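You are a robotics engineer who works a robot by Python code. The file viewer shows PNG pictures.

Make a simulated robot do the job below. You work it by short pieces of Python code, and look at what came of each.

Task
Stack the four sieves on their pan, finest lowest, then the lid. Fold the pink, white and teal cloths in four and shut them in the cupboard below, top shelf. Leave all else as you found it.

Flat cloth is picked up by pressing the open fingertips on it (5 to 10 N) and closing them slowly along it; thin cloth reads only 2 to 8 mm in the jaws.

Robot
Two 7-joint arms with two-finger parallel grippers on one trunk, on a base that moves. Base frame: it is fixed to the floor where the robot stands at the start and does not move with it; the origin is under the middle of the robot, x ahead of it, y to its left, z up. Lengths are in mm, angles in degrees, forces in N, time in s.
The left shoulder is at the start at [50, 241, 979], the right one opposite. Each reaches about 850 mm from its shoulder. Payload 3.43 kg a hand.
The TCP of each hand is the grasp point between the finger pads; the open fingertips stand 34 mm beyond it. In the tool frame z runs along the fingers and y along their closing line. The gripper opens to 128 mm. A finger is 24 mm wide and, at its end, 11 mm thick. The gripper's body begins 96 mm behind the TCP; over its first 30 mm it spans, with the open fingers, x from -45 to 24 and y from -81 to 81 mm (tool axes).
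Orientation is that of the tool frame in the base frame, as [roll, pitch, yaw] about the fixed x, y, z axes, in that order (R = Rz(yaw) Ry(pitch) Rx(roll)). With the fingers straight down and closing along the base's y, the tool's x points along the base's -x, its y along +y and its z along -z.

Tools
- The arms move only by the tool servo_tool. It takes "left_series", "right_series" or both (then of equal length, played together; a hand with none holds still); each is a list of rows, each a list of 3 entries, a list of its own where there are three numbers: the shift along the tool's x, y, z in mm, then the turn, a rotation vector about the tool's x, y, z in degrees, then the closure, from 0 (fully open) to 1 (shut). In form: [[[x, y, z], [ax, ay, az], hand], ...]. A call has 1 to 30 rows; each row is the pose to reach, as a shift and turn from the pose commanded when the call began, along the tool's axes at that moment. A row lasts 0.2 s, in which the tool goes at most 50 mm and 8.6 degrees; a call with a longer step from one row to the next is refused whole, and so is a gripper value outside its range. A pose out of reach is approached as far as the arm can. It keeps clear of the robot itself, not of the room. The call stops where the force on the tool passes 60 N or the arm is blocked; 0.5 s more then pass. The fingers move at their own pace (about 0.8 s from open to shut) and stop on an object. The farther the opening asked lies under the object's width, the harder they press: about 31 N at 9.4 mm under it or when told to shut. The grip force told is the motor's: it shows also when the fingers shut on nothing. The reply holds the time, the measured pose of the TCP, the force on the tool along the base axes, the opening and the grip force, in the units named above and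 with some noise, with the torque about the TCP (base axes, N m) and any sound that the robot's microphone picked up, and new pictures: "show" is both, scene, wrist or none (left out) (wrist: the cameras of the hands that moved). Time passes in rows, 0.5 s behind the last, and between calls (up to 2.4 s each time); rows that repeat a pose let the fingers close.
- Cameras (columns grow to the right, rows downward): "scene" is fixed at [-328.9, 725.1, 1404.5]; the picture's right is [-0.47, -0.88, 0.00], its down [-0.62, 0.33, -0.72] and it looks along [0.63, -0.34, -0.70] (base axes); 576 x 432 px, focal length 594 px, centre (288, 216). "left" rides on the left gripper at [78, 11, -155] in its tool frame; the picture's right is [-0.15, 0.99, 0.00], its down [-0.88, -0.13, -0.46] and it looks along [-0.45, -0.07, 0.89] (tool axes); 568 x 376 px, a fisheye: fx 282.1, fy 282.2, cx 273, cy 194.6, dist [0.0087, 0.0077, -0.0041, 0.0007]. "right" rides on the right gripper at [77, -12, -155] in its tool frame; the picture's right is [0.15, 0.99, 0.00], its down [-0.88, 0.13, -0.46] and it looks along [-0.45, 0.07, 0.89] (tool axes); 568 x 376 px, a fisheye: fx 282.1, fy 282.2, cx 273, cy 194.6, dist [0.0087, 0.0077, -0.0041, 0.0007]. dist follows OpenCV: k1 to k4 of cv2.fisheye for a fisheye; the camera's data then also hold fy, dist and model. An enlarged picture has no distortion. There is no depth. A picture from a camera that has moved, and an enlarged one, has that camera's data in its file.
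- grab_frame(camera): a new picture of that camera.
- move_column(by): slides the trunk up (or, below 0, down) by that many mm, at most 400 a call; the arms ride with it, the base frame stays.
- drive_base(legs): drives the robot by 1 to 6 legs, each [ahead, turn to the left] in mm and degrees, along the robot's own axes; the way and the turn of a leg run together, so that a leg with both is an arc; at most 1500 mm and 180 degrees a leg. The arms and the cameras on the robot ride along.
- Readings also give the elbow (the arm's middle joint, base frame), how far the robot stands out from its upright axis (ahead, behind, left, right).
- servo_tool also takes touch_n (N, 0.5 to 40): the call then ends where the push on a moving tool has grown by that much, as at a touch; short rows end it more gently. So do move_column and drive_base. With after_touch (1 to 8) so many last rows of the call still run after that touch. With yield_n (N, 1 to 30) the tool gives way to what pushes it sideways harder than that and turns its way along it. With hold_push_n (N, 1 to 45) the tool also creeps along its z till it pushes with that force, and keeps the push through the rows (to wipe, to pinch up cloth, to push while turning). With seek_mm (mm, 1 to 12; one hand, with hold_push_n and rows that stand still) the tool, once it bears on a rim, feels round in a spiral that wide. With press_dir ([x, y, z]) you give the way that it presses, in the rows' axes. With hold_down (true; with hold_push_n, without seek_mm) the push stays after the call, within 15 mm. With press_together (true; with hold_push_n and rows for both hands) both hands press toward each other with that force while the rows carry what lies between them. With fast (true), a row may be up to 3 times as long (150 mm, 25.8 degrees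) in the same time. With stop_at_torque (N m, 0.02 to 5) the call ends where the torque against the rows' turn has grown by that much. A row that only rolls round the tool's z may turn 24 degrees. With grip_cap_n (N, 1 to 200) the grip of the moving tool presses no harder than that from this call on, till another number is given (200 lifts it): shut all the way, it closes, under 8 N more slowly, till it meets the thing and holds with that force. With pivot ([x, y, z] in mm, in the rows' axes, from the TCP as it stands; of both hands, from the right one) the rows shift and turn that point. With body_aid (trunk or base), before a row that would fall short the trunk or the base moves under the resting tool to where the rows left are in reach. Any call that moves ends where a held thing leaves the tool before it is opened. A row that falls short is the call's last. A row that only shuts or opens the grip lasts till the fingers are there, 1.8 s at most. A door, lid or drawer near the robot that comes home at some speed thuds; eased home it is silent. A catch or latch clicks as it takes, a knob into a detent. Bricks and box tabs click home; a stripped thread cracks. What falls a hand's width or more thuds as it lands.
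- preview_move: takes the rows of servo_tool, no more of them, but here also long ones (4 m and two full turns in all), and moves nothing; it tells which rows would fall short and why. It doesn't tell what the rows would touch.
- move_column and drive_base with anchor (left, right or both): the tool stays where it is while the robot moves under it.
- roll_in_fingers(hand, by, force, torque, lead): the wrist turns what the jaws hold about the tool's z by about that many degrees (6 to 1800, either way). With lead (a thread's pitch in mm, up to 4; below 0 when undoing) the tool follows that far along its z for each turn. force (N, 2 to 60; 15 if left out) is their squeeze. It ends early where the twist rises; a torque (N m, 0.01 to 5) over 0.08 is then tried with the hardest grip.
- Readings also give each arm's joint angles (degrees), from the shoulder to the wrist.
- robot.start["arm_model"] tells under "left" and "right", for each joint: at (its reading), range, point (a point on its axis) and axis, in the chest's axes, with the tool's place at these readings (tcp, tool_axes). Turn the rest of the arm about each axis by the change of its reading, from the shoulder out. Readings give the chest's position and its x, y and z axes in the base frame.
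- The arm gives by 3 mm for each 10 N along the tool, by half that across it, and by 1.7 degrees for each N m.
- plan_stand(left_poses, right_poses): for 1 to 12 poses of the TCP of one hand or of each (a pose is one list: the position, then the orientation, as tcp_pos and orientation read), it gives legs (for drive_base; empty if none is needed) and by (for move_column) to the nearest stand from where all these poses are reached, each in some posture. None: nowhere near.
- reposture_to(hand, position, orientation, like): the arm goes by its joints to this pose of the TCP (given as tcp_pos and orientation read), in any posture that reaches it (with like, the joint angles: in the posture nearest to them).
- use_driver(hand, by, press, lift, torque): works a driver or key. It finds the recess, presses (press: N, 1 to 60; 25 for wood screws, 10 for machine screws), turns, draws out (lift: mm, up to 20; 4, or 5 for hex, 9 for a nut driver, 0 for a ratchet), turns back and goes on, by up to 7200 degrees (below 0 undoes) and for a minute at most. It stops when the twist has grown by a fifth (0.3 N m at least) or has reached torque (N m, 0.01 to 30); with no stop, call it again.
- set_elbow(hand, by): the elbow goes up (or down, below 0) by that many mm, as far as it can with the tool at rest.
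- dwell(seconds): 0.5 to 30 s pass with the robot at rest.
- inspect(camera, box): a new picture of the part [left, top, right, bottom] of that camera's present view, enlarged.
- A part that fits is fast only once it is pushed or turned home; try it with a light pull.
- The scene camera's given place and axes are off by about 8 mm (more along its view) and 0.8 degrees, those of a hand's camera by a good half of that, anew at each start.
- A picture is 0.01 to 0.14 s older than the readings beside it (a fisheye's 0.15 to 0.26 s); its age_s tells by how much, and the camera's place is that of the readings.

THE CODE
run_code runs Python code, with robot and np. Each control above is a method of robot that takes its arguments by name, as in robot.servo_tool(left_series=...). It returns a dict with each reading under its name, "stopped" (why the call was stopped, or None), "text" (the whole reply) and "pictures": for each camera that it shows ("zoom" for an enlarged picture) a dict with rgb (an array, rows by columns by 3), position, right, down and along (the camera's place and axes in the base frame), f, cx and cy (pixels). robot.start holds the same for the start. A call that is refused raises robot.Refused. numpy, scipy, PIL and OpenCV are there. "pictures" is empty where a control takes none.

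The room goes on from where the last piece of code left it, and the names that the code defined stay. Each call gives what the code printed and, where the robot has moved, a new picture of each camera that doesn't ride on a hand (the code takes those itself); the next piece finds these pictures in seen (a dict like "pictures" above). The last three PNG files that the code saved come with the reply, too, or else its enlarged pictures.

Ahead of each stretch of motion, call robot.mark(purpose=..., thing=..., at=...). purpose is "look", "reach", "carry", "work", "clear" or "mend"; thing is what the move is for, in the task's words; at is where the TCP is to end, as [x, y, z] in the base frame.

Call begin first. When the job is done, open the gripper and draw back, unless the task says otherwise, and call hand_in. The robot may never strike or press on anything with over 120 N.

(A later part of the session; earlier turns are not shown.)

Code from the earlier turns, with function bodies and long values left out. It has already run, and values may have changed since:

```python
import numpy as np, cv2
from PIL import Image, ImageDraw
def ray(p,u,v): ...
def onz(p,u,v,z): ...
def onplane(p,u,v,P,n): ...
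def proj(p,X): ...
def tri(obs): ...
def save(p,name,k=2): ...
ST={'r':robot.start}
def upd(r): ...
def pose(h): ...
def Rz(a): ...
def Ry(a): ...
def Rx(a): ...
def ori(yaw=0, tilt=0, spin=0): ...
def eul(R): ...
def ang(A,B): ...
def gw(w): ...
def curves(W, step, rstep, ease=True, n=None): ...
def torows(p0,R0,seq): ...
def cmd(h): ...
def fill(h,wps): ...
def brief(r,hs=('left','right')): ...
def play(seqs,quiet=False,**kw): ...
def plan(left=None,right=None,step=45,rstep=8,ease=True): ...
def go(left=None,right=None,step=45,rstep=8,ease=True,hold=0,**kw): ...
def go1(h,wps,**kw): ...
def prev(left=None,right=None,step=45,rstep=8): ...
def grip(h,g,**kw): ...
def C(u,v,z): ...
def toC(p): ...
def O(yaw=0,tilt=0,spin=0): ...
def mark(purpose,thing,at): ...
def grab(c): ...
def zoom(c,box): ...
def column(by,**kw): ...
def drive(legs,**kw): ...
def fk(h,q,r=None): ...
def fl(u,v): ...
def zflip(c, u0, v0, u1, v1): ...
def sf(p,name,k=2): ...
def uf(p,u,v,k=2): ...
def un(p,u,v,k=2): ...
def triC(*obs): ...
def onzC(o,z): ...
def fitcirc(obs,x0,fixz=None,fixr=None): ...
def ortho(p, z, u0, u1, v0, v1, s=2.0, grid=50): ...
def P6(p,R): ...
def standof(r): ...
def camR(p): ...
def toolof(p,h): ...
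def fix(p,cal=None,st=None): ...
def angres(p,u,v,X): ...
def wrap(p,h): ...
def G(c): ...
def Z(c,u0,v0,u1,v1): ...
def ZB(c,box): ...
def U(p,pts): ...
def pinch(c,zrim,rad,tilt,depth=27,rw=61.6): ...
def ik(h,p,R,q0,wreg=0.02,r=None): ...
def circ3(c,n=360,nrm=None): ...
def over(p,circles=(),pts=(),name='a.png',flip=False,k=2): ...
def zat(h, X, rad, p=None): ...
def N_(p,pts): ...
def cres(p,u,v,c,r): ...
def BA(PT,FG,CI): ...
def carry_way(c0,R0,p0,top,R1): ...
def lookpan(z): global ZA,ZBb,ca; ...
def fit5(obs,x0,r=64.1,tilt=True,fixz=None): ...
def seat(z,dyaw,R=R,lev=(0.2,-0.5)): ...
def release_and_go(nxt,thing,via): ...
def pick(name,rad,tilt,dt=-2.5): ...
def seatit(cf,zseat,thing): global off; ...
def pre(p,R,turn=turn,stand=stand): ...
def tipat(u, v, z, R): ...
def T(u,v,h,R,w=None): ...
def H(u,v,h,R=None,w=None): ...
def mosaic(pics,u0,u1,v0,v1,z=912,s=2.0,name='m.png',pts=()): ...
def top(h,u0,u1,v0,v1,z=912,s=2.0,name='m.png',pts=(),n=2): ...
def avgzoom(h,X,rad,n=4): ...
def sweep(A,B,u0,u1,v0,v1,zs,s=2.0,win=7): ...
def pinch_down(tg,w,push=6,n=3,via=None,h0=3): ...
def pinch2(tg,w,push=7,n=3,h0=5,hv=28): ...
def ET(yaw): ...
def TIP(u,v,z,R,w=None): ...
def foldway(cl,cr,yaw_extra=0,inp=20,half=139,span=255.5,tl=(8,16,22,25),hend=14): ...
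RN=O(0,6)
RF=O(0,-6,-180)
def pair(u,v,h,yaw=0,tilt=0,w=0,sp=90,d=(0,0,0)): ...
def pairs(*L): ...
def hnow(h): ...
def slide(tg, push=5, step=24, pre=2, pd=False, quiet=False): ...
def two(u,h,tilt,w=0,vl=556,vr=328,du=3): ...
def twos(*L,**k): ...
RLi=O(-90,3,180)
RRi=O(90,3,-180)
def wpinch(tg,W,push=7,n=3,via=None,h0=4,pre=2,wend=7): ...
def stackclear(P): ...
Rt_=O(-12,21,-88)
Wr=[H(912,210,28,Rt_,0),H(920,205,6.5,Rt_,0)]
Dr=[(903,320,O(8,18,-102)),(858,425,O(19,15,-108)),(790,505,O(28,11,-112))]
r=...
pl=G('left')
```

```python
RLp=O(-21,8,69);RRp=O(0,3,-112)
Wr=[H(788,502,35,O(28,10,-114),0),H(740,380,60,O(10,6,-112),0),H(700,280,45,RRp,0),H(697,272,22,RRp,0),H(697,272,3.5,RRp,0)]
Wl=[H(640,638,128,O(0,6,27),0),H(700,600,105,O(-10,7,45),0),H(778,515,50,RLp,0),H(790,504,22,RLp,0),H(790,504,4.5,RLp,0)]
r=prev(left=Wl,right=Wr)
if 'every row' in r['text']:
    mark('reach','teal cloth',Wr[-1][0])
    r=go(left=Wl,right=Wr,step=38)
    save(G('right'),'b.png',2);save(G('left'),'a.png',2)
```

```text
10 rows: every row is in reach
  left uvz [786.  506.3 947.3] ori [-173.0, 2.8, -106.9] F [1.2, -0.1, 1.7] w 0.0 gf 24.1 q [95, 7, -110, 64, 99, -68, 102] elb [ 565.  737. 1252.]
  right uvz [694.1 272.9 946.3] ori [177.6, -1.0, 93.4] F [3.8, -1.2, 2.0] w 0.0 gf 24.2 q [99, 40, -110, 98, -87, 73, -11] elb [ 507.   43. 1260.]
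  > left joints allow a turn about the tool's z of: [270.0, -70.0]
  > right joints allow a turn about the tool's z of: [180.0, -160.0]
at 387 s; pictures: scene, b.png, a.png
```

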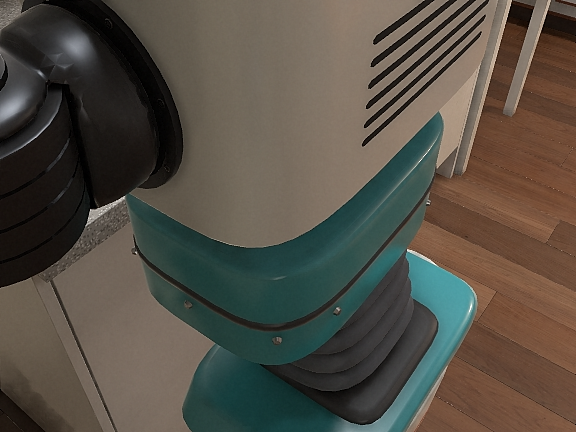

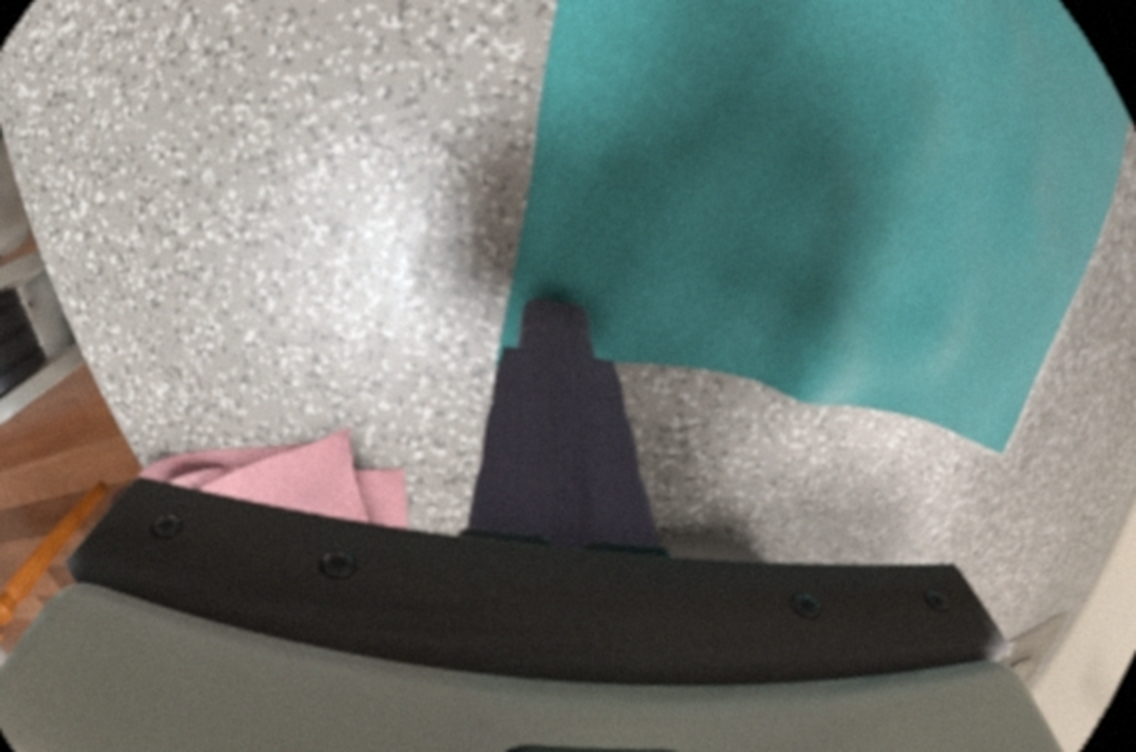

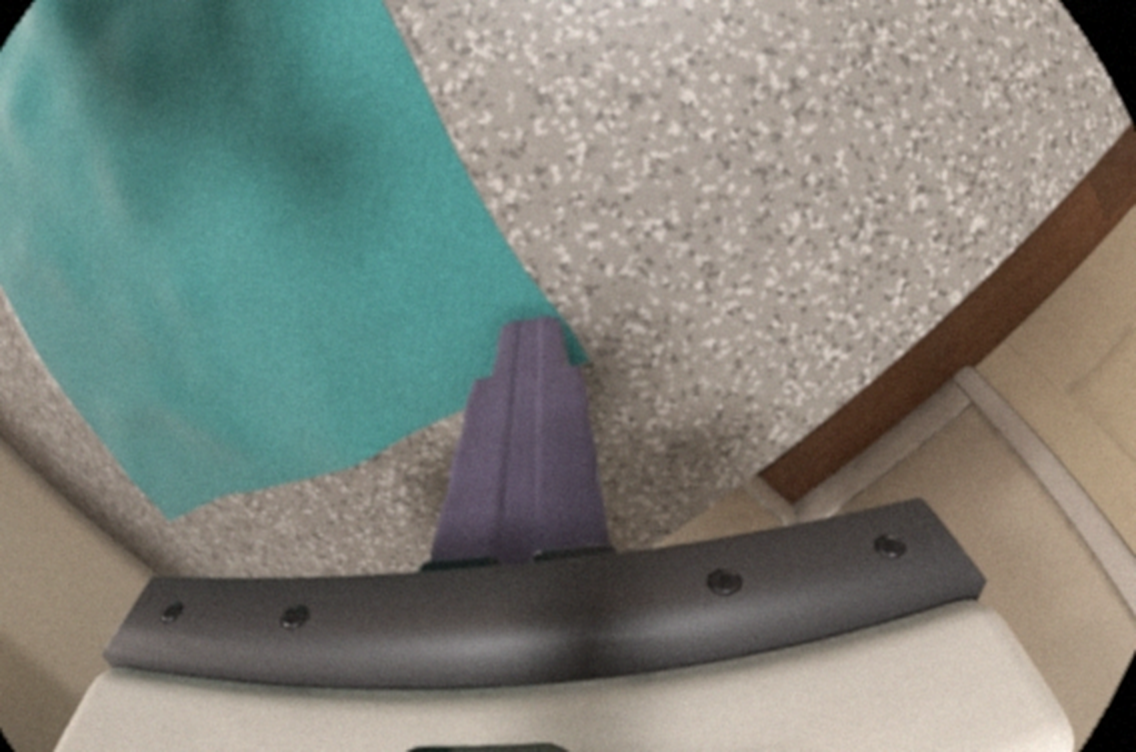

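```python
RRs=O(0,2,-90);RLs=O(0,2,70)
Dl=[(665,556,O(-10,4,69)),(538,575,RLs)];Dr=[(625,310,O(0,3,-100)),(538,326,RRs)]
r=prev(left=[H(u,v,3,R) for u,v,R in Dl],right=[H(u,v,3,R) for u,v,R in Dr])
if 'every row' in r['text']:
    mark('work','teal cloth',H(538,326,3,RRs)[0])
    r=slide({'left':Dl,'right':Dr},pre=3)
    Wl=[H(541,575,28,RLs,0),H(600,566,65,O(-30,3,108),25),H(662,558,65,RLi,42)]
    Wr=[H(541,326,28,RRs,0),H(600,326,65,RRs,25),H(662,326,65,RRi,42)]
    save(G('right'),'c.png',2)
    if not r.get('stopped'):
        mark('reach','teal cloth',Wr[-1][0])
        r=go(left=Wl,right=Wr,step=35)
        top('left',490,840,430,630,s=2.5,name='a.png');top('right',490,840,270,470,s=2.5,name='b.png')
```

```text
8 rows: every row is in reach
  left uvz [539.3 575.2 946. ] ori [-177.9, 0.8, -85.1] F [1.7, 1.5, 7.5] w 0.0 gf 24.3 q [103, 31, -113, 126, 87, -70, 163] elb [ 525.  858. 1284.]
  right uvz [537.1 326.3 945.4] ori [178.3, -0.2, 115.3] F [3.7, -1.1, 6.1] w 0.0 gf 24.2 q [99, 42, -110, 130, -95, 74, -1] elb [ 503.   37. 1261.]
  > left joints allow a turn about the tool's z of: [330.0, -10.0]
  > right joints allow a turn about the tool's z of: [170.0, -170.0]
  left uvz [ 660.7  560.5 1004.4] ori [179.3, -2.7, -65.0] F [-0.6, 0.7, -2.7] w 41.9 gf 0.0 q [105, 26, -107, 98, 103, -76, 157] elb [ 533.  836. 1296.]
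  right uvz [ 660.3  324.3 1007.3] ori [-180.0, -2.8, 114.8] F [2.2, -2.1, 0.8] w 42.2 gf 0.1 q [102, 38, -103, 103, -80, 80, -26] elb [ 512.   54. 1279.]
  > left joints allow a turn about the tool's z of: [330.0, -30.0]
  > right joints allow a turn about the tool's z of: [200.0, -140.0]
at 393 s; pictures: scene, c.png, a.png, b.png
```

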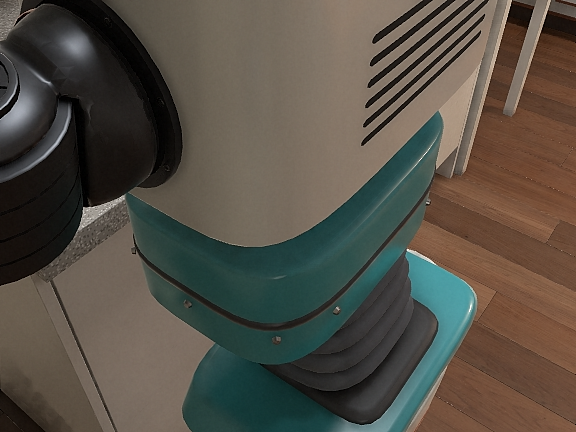

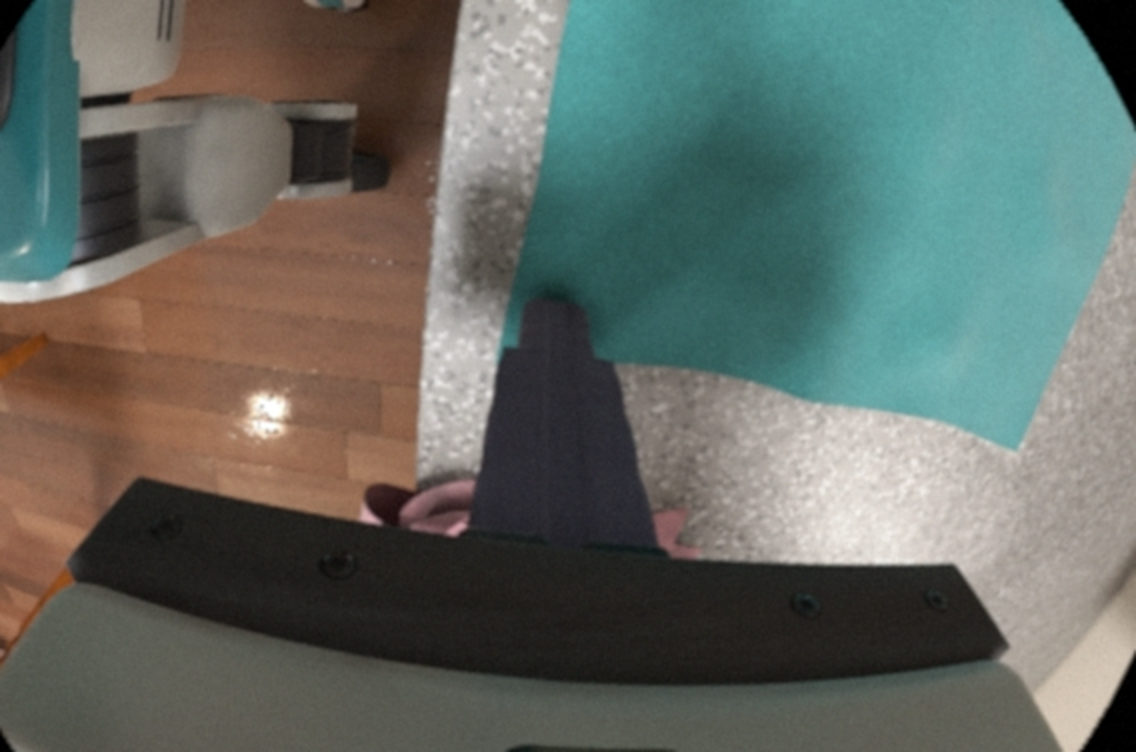

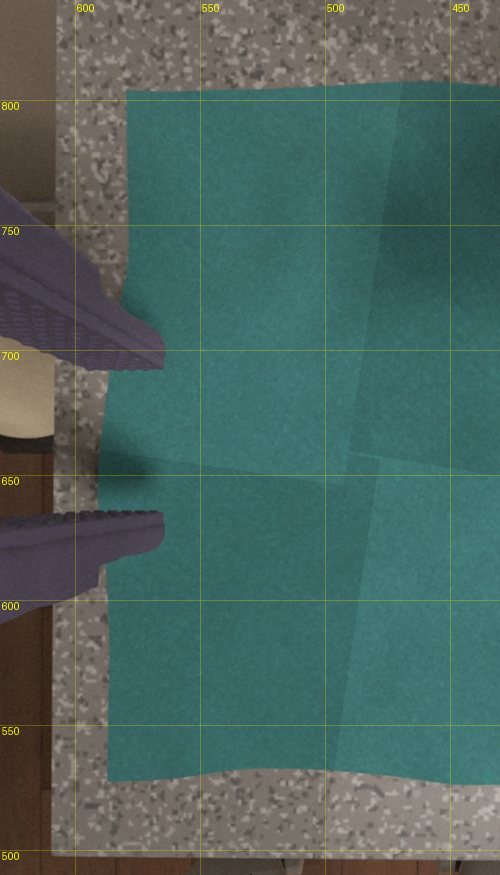

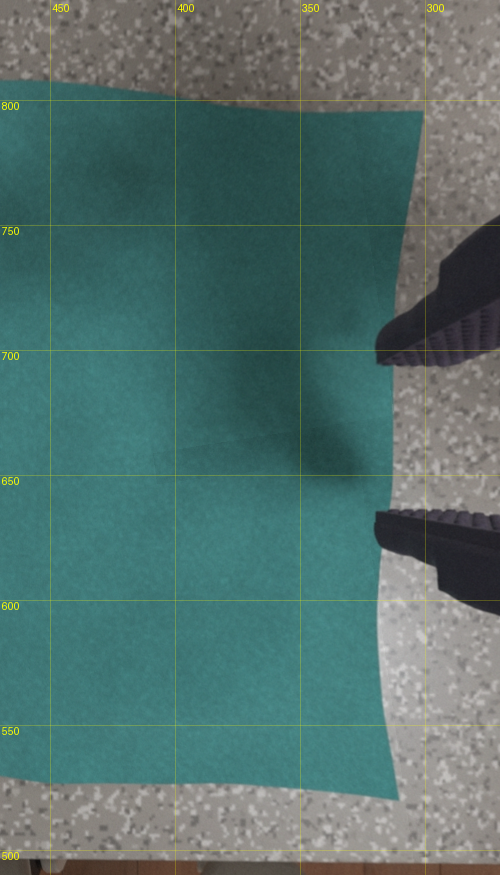

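```python
mark('reach','teal cloth',H(659,336,3,RRi)[0])
r=wpinch({'left':(666.5,565,RLi),'right':(659,337,RRi)},42,push=6,n=2)
top('left',490,840,430,630,s=2.5,name='a.png');top('right',490,840,270,470,s=2.5,name='b.png')
```

```text
[('left', 7.1, 1.2, [0.5, -1.5, 5.2]), ('right', 6.5, 0.1, [2.1, -1.2, 7.9])] 397.0
  left uvz [665.2 567.4 946.3] ori [179.9, -2.9, -65.0] F [0.3, -0.2, 4.3] w 2.2 gf 24.6 q [99, 26, -110, 97, 98, -70, 157] elb [ 538.  837. 1269.]
  right uvz [657.6 335.4 945.6] ori [179.8, -2.9, 115.0] F [1.5, -1.9, 6.4] w 2.2 gf 28.3 q [96, 36, -106, 103, -87, 73, -23] elb [ 523.   64. 1250.]
  > left joints allow a turn about the tool's z of: [330.0, -10.0]
  > right joints allow a turn about the tool's z of: [210.0, -140.0]
at 398 s; pictures: scene, a.png, b.png
```

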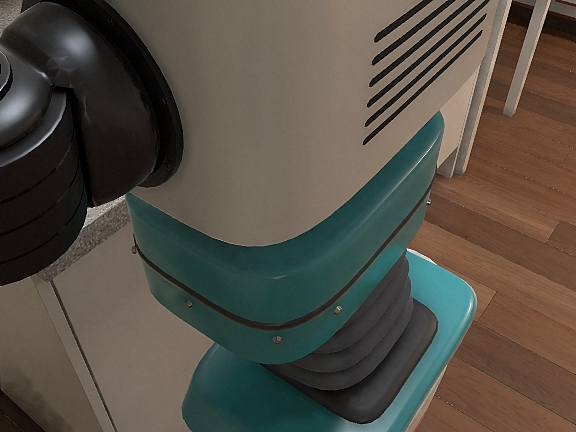

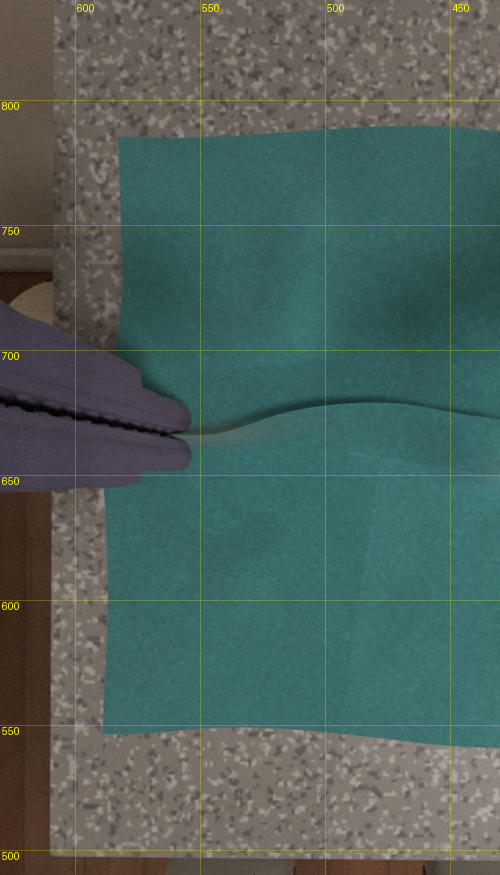

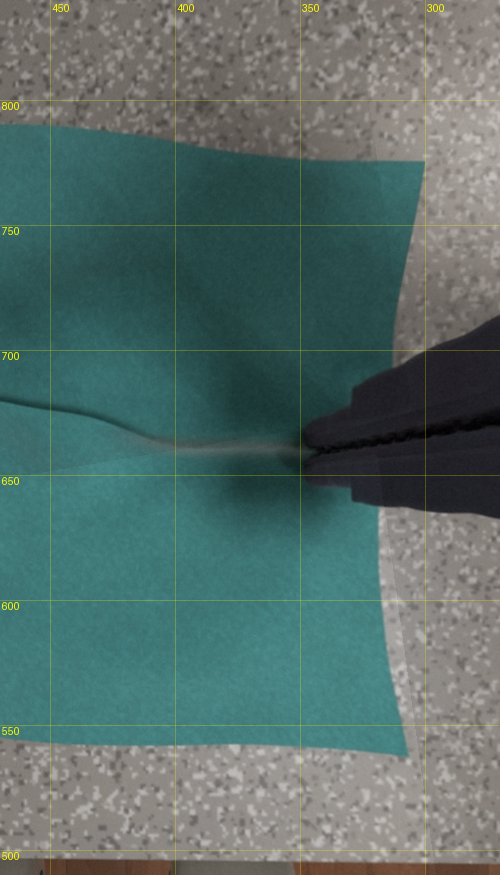

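```python
kw_=dict(vl=564,vr=334,du=0)
B1=twos((656,55,0),(612,122,-4),(535,142,-10),(464,134,-16),**kw_)
B2=twos((460,96,-18),(515,72,-21),(590,38,-24),(660,12,-26),**kw_)
r=prev(left=B1['left']+B2['left'],right=B1['right']+B2['right'])
if 'every row' in r['text']:
    mark('work','teal cloth',B2['right'][-1][0])
    r=go(left=B1['left']+B2['left'],right=B1['right']+B2['right'],step=26)
    top('left',480,740,420,620,s=2.5,name='a.png');top('right',480,740,270,470,s=2.5,name='b.png')
```

```text
14 rows: every row is in reach
  left uvz [673.3 566.3 949.6] ori [153.8, -2.6, -63.7] F [-0.7, -0.2, -5.1] w 2.2 gf 24.7 q [93, 14, -109, 63, 122, -91, 134] elb [ 561.  773. 1237.]
  right uvz [675.4 332.1 951.3] ori [-154.1, -2.7, 114.0] F [1.2, -3.2, -0.3] w 2.2 gf 28.3 q [90, 22, -104, 67, -64, 94, -46] elb [ 555.  130. 1226.]
  > left joints allow a turn about the tool's z of: [310.0, -40.0]
  > right joints allow a turn about the tool's z of: [230.0, -130.0]
at 403 s; pictures: scene, a.png, b.png
```

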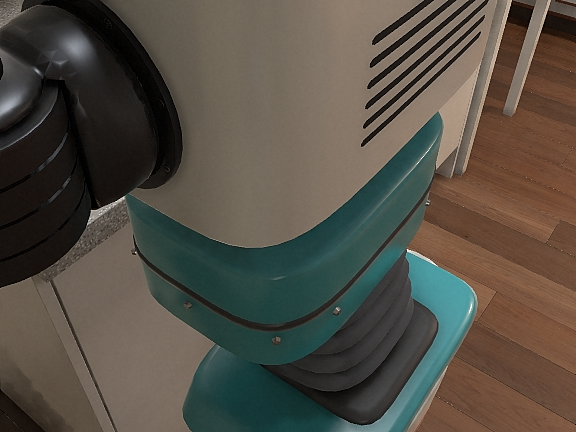

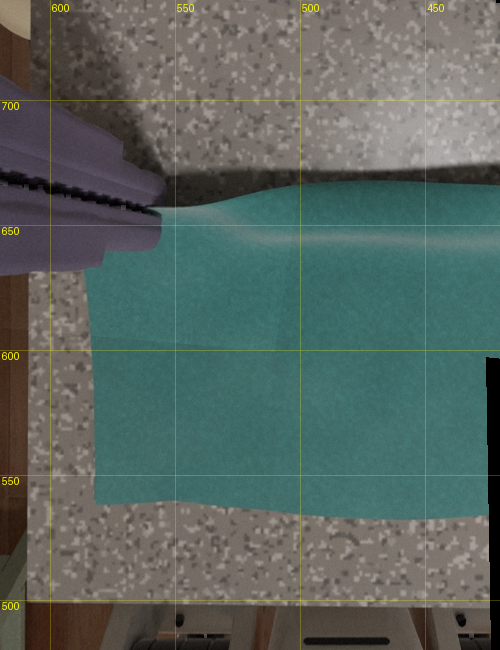

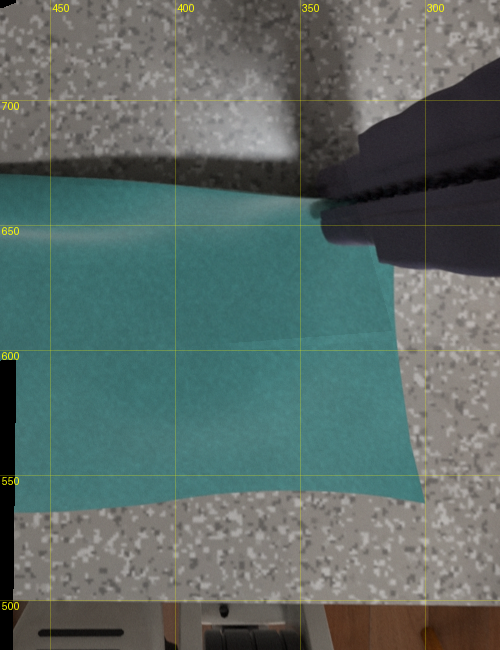

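```python
PW=twos((662,14,-25,22),(680,34,-17,28),(684,72,-8,36),**kw_)
PW['left']+= [H(640,545,115,O(0,4,50),60),H(585,528,120,O(0,6,8),80)]
PW['right']+=[H(680,342,115,O(0,-2,-125),60),H(665,356,120,O(0,-4,-165),80)]
r=prev(**PW)
if 'every row' in r['text']:
    mark('clear','teal cloth',PW['right'][-1][0])
    S=plan(PW['left'][1:],PW['right'][1:],step=30)
    for h in S: S[h]=[PW[h][0]]*2+[(p,R,min(g,gw(22))) for p,R,g in S[h]]
    r=play(S)
    top('left',490,740,270,620,s=2.5,name='a.png');top('right',490,740,270,620,s=2.5,name='b.png')
    Za=zat('left',(545,450,912),150);a=Za['rgb'].astype(float);m=a[...,1]-a[...,0]>15
    g=a[...,1];lo,hi=np.percentile(g[m],[1,99]);Image.fromarray(np.clip((g-lo)/(hi-lo)*255,0,255).astype(np.uint8)[::-1,::-1]).resize((1136,1136)).save('c.png')
```

```text
15 rows: every row is in reach
  left uvz [ 581.5  528.6 1061.7] ori [-179.5, 5.8, -147.0] F [1.0, 0.3, -3.8] w 83.1 gf 0.1 q [112, 24, -100, 115, 102, -80, 96] elb [ 525.  823. 1338.]
  right uvz [ 667.7  355.7 1062.8] ori [-178.9, 4.0, 40.2] F [4.2, -1.9, 2.5] w 82.5 gf 0.1 q [111, 28, -107, 93, -67, 85, 46] elb [ 526.  102. 1328.]
  > left joints allow a turn about the tool's z of: [270.0, -120.0]
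  > right joints allow a turn about the tool's z of: [140.0, -220.0]
at 407 s; pictures: scene, a.png, b.png, c.png
```

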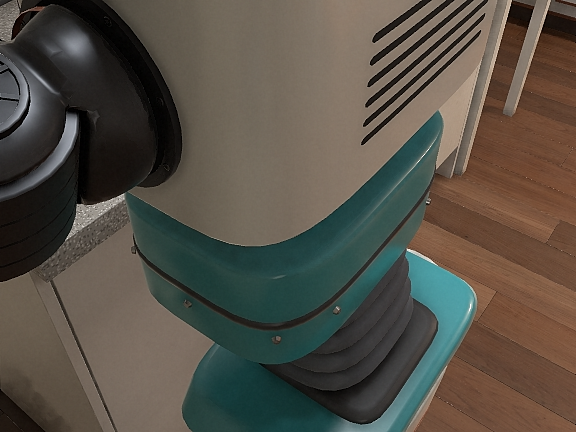

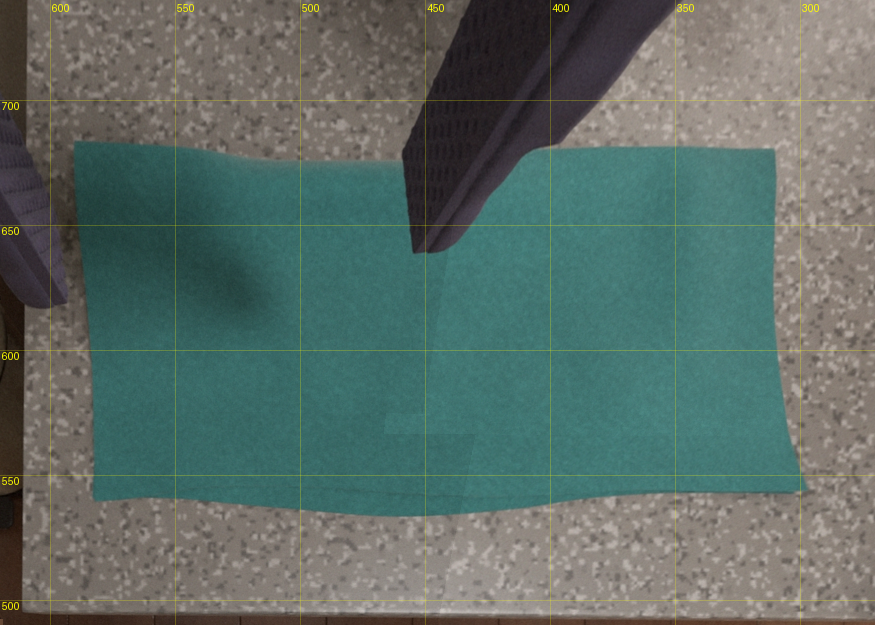

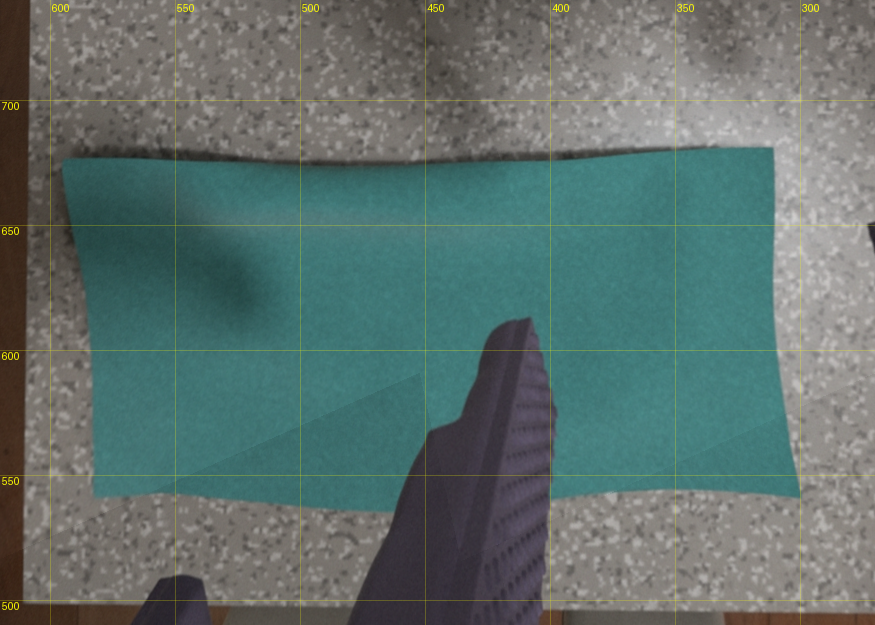

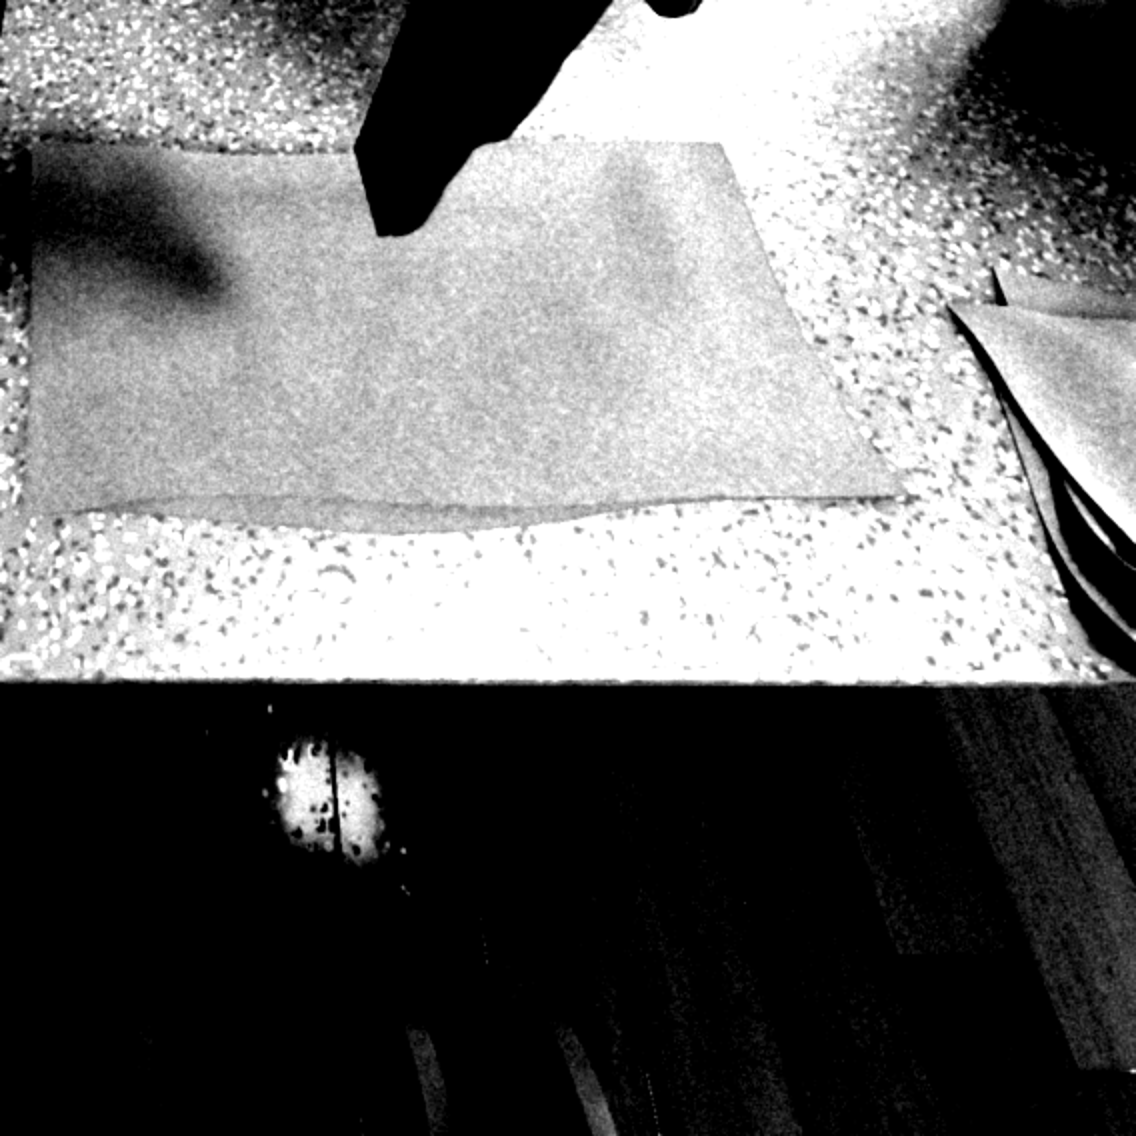

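```python
W=82
mark('reach','teal cloth',H(563,443.5,5,RN)[0])
r=wpinch({'left':(563,443.5,RN),'right':(652,449,RF)},W,push=8,n=5,h0=6,pre=3,wend=12,via={'left':[H(563,455,70,RN,W)],'right':[H(653,432,70,RF,W)]})
sf(G('left'),'a.png');save(G('right'),'b.png',2);top('left',490,740,270,620,s=2.5,name='c.png')
```

```text
[('left', 12.7, 2.4, [2.7, 0.4, 9.2]), ('right', 14.3, 8.1, [2.7, -2.4, 6.8])] 414.5
  left uvz [559.8 443.7 947.1] ori [180.0, 5.6, -155.1] F [2.4, 0.7, 9.2] w 4.7 gf 4.5 q [101, 5, -109, 108, 90, -70, 100] elb [ 562.  725. 1284.]
  right uvz [653.6 448.7 946.5] ori [179.7, 6.2, 25.3] F [2.2, -4.1, 8.0] w 3.4 gf 31.2 q [100, 11, -113, 85, -70, 72, 67] elb [ 565.  190. 1278.]
  > left joints allow a turn about the tool's z of: [270.0, -70.0]
  > right joints allow a turn about the tool's z of: [120.0, -240.0]
at 420 s; pictures: scene, a.png, b.png, c.png
```

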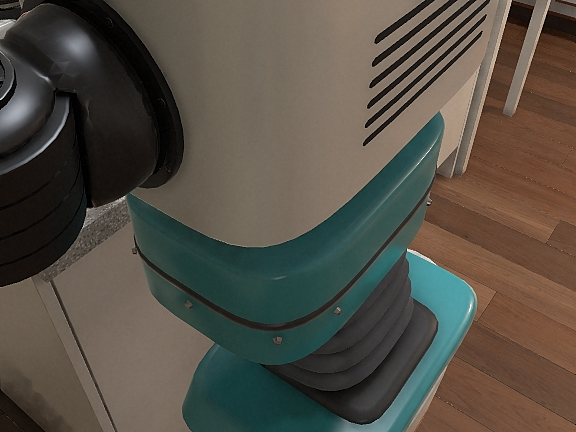

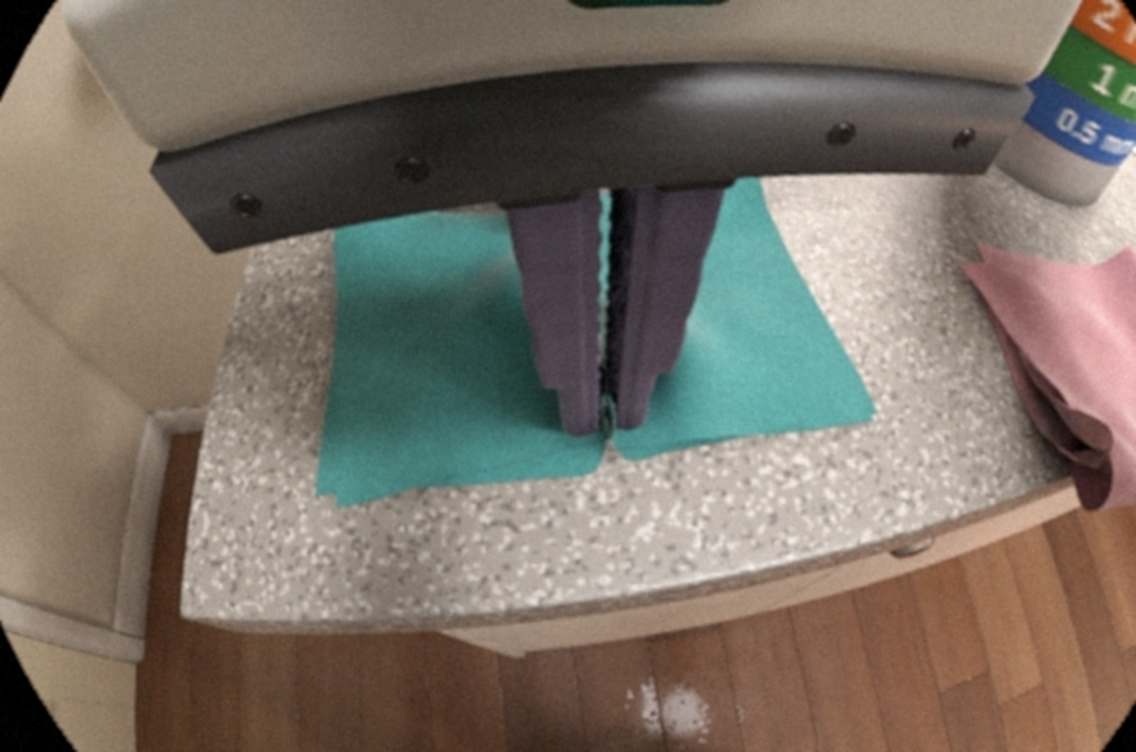

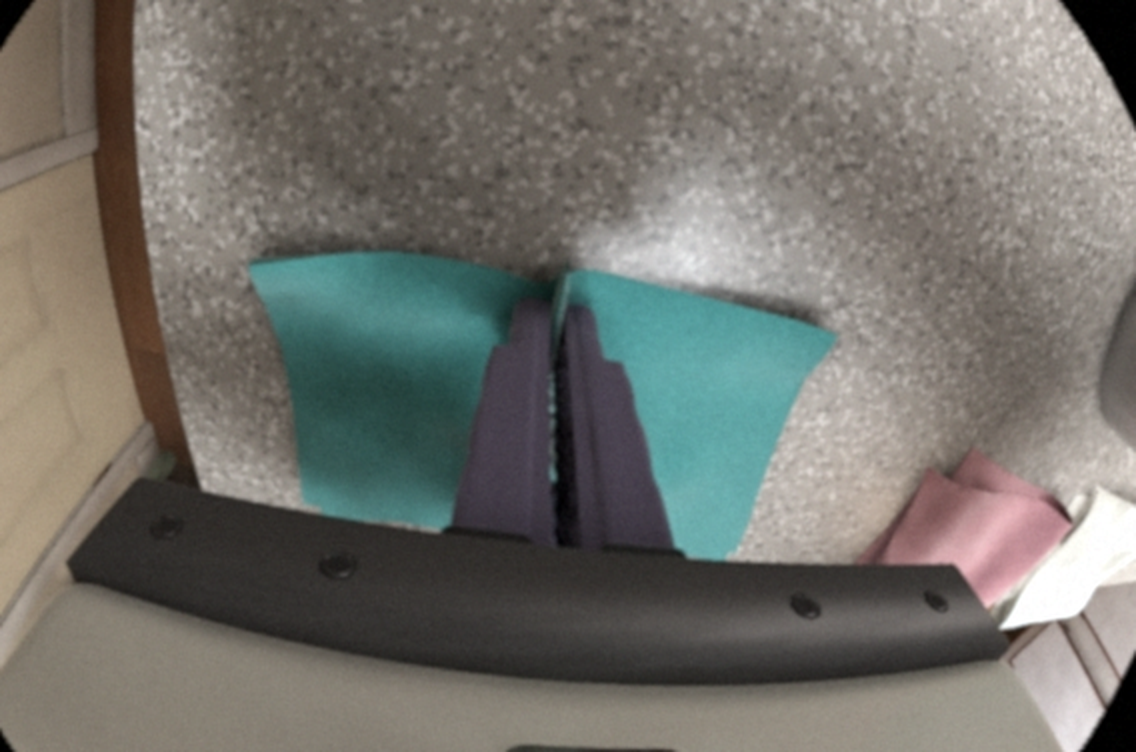

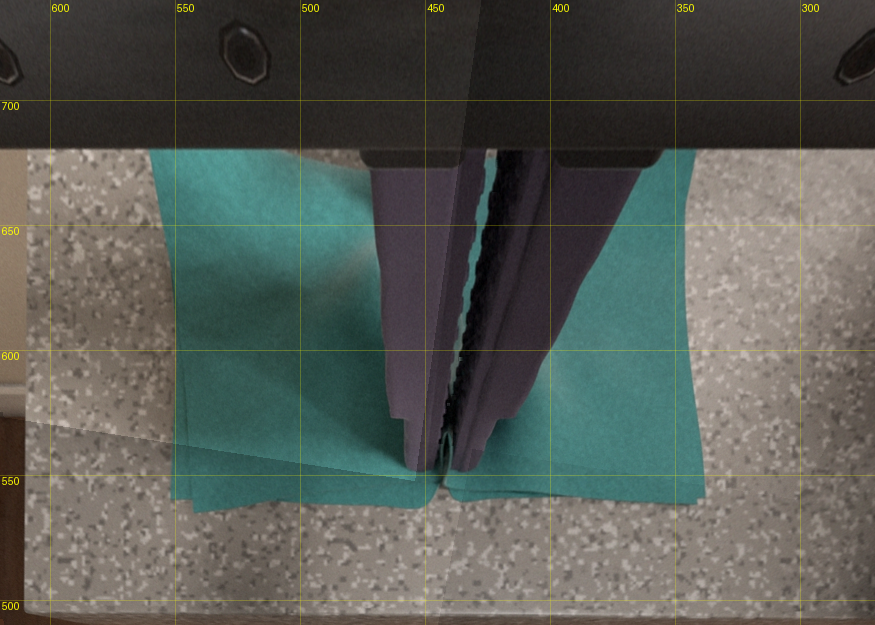

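```python
PW=pairs((607.5,446,14,3.5,0,0,89),(610,446,60,3,0,0,89),(624,440,120,-14,0,0,89),(690,400,126,-65,10,0,89),(785,368,116,-90,28,0,89))
PW2=pairs((750,368,102,-90,33,0,89),(706,368,88,-90,33,0,89),(664,368,64,-90,31,0,89),(624,368,36,-90,28,0,89),(592,368,14,-90,26,0,89))
r=prev(left=PW['left']+PW2['left'],right=PW['right']+PW2['right'])
if 'every row' in r['text']:
    mark('carry','teal cloth',PW['right'][-1][0])
    r=go(**PW,step=32)
    save(G('left'),'a.png',2);save(G('right'),'b.png',2)
```

```text
21 rows: every row is in reach
  left uvz [ 769.3  415.7 1052.6] ori [151.9, 5.0, 112.4] F [2.1, 0.6, 0.4] w 2.8 gf 30.7 q [104, 4, -102, 82, 78, -69, -10] elb [ 560.  720. 1299.]
  right uvz [ 769.9  320.  1054.2] ori [-152.2, 5.2, -62.2] F [0.4, -0.3, -0.2] w 2.8 gf 30.7 q [121, 35, -124, 104, -93, 52, 158] elb [ 492.   65. 1354.]
  > left joints allow a turn about the tool's z of: [160.0, -220.0]
  > right joints allow a turn about the tool's z of: [10.0, -330.0]
at 424 s; pictures: scene, a.png, b.png
```

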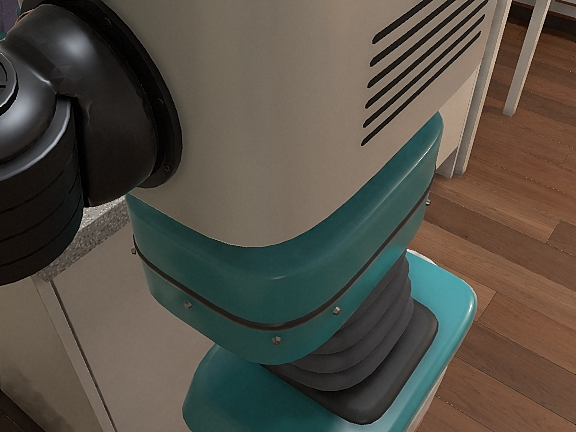

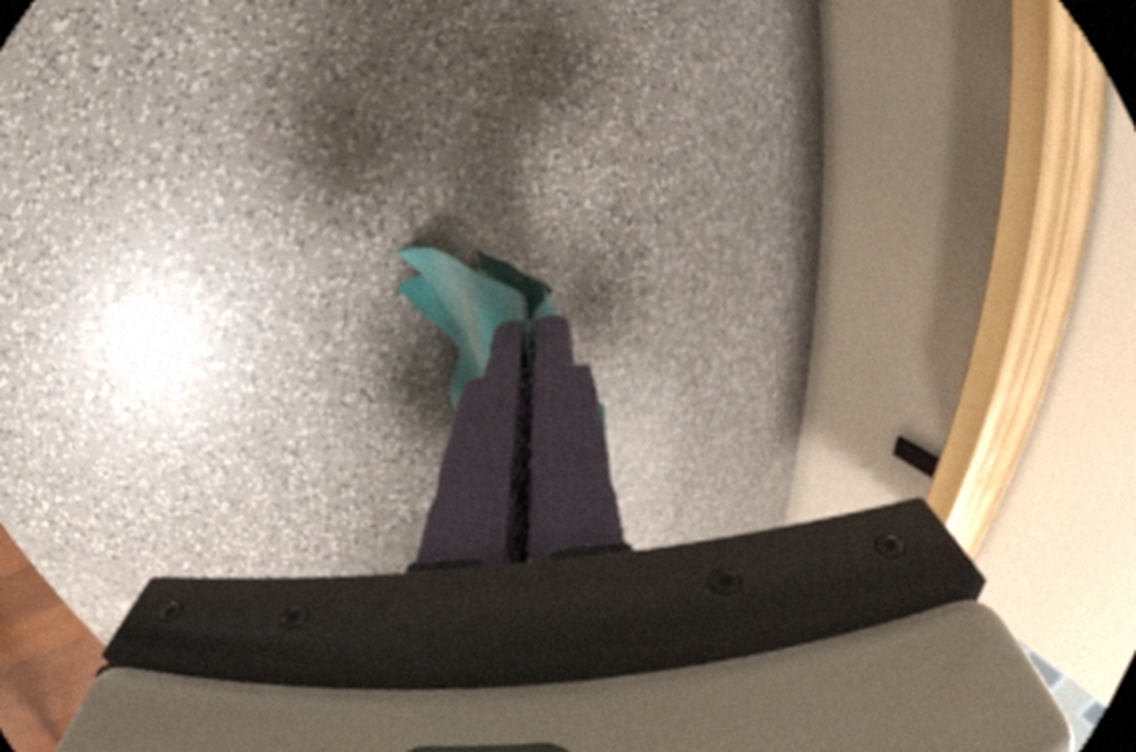

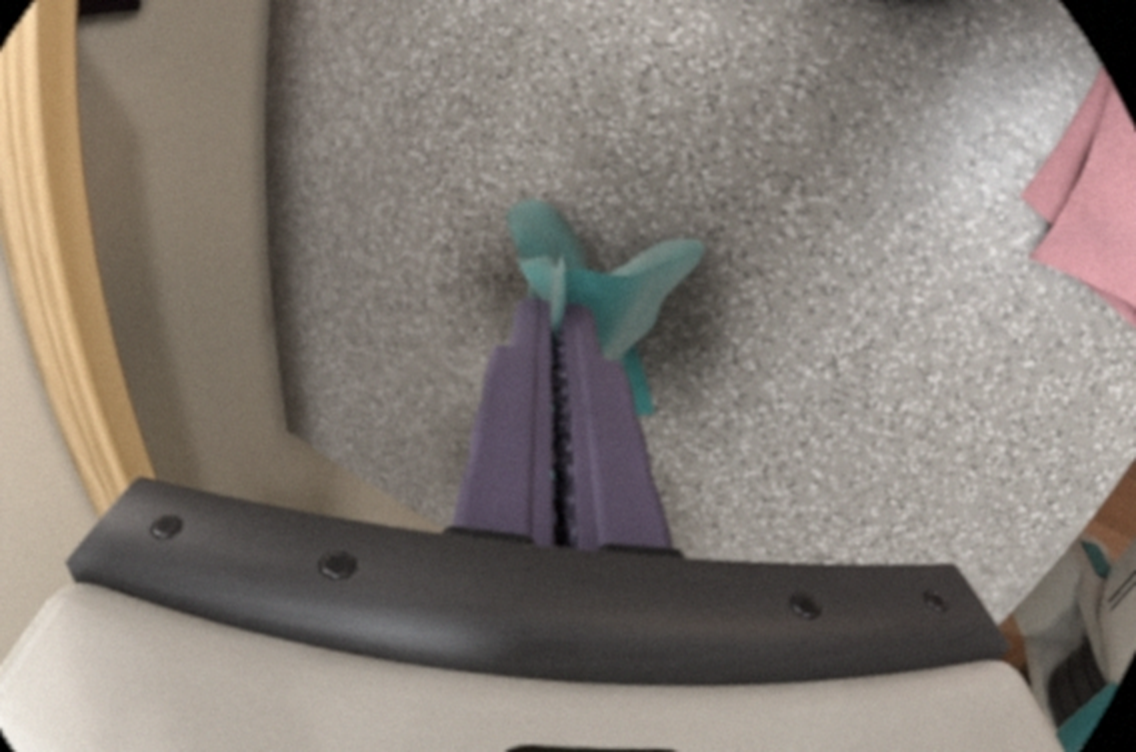

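```python
mark('work','teal cloth',PW2['right'][-1][0])
r=go(**PW2,step=22)
save(G('left'),'a.png',2);save(G('right'),'b.png',2)
```

```text
left uvz [576.9 415.5 952.7] ori [153.3, 4.8, 112.6] F [4.4, 1.4, 4.2] w 3.1 gf 30.9 q [100, 1, -109, 116, 62, -75, 30] elb [ 564.  701. 1275.]
  right uvz [577.2 320.  954.4] ori [-153.8, 5.2, -62.5] F [1.9, -0.1, 3.0] w 2.8 gf 30.8 q [56, 51, -72, 142, -135, 92, 172] elb [ 441.    2. 1116.]
  > left joints allow a turn about the tool's z of: [200.0, -180.0]
  > right joints allow a turn about the tool's z of: [30.0, -360.0]
at 427 s; pictures: scene, a.png, b.png
```

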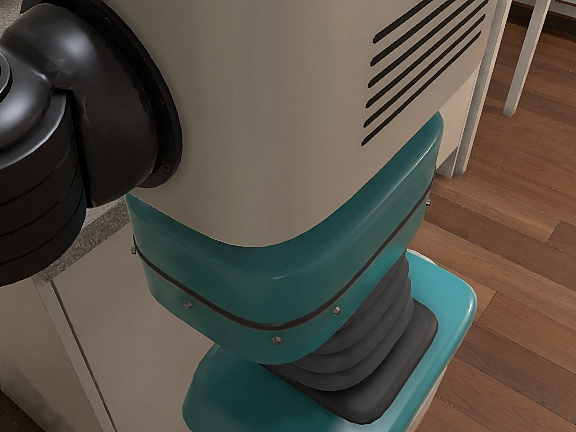

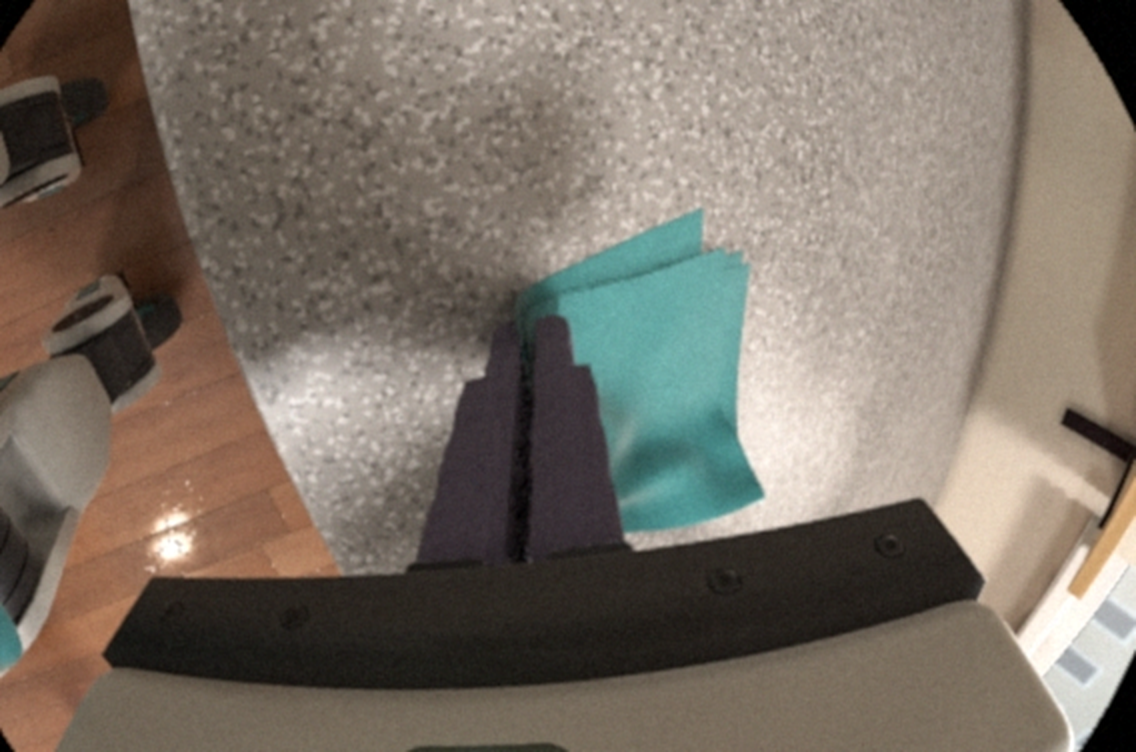

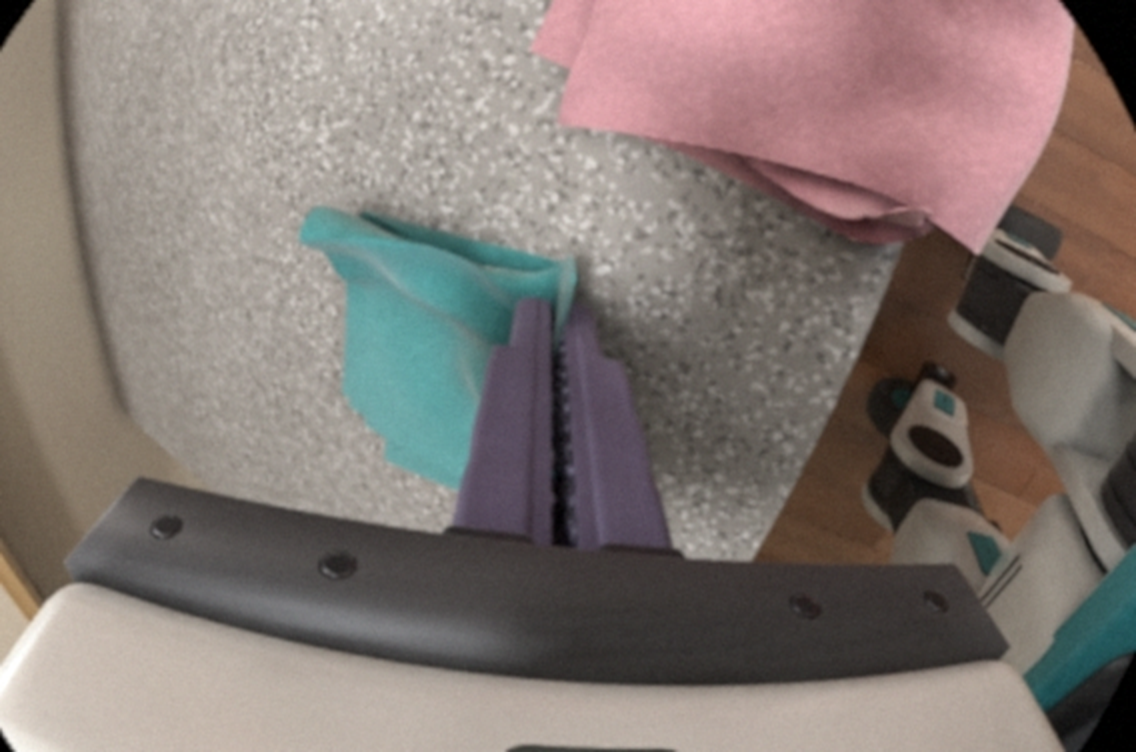

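```python
PW=pairs((590,368,16,-90,25,22,89),(570,368,36,-90,16,28,89),(570,368,70,-90,8,34,89))
PW['left'].append(H(600,520,120,O(0,8,-55),40));PW['right'].append(H(595,325,90,O(0,6,145),20))
r=prev(**PW)
if 'every row' in r['text']:
    mark('clear','teal cloth',PW['right'][-1][0])
    S=plan(PW['left'][1:],PW['right'][1:],step=28)
    for h in S: S[h]=[PW[h][0]]*2+[(p,R,min(g,gw(20))) for p,R,g in S[h]]
    r=play(S)
    top('left',480,760,250,490,s=2.5,name='a.png');top('right',480,760,250,490,s=2.5,name='b.png');save(G('left'),'c.png',2)
```

```text
11 rows: every row is in reach
  left uvz [ 595.1  519.5 1061.6] ori [173.3, 4.0, 149.8] F [2.1, 1.3, -1.8] w 40.0 gf 0.2 q [108, 22, -96, 113, 98, -84, 34] elb [ 535.  815. 1319.]
  right uvz [ 592.4  325.  1032.5] ori [-176.9, -4.6, -10.1] F [2.0, -2.4, 1.7] w 19.8 gf 0.0 q [81, 41, -73, 123, -94, 102, 115] elb [ 505.   39. 1200.]
  > left joints allow a turn about the tool's z of: [200.0, -140.0]
  > right joints allow a turn about the tool's z of: [50.0, -280.0]
at 430 s; pictures: scene, a.png, b.png, c.png
```

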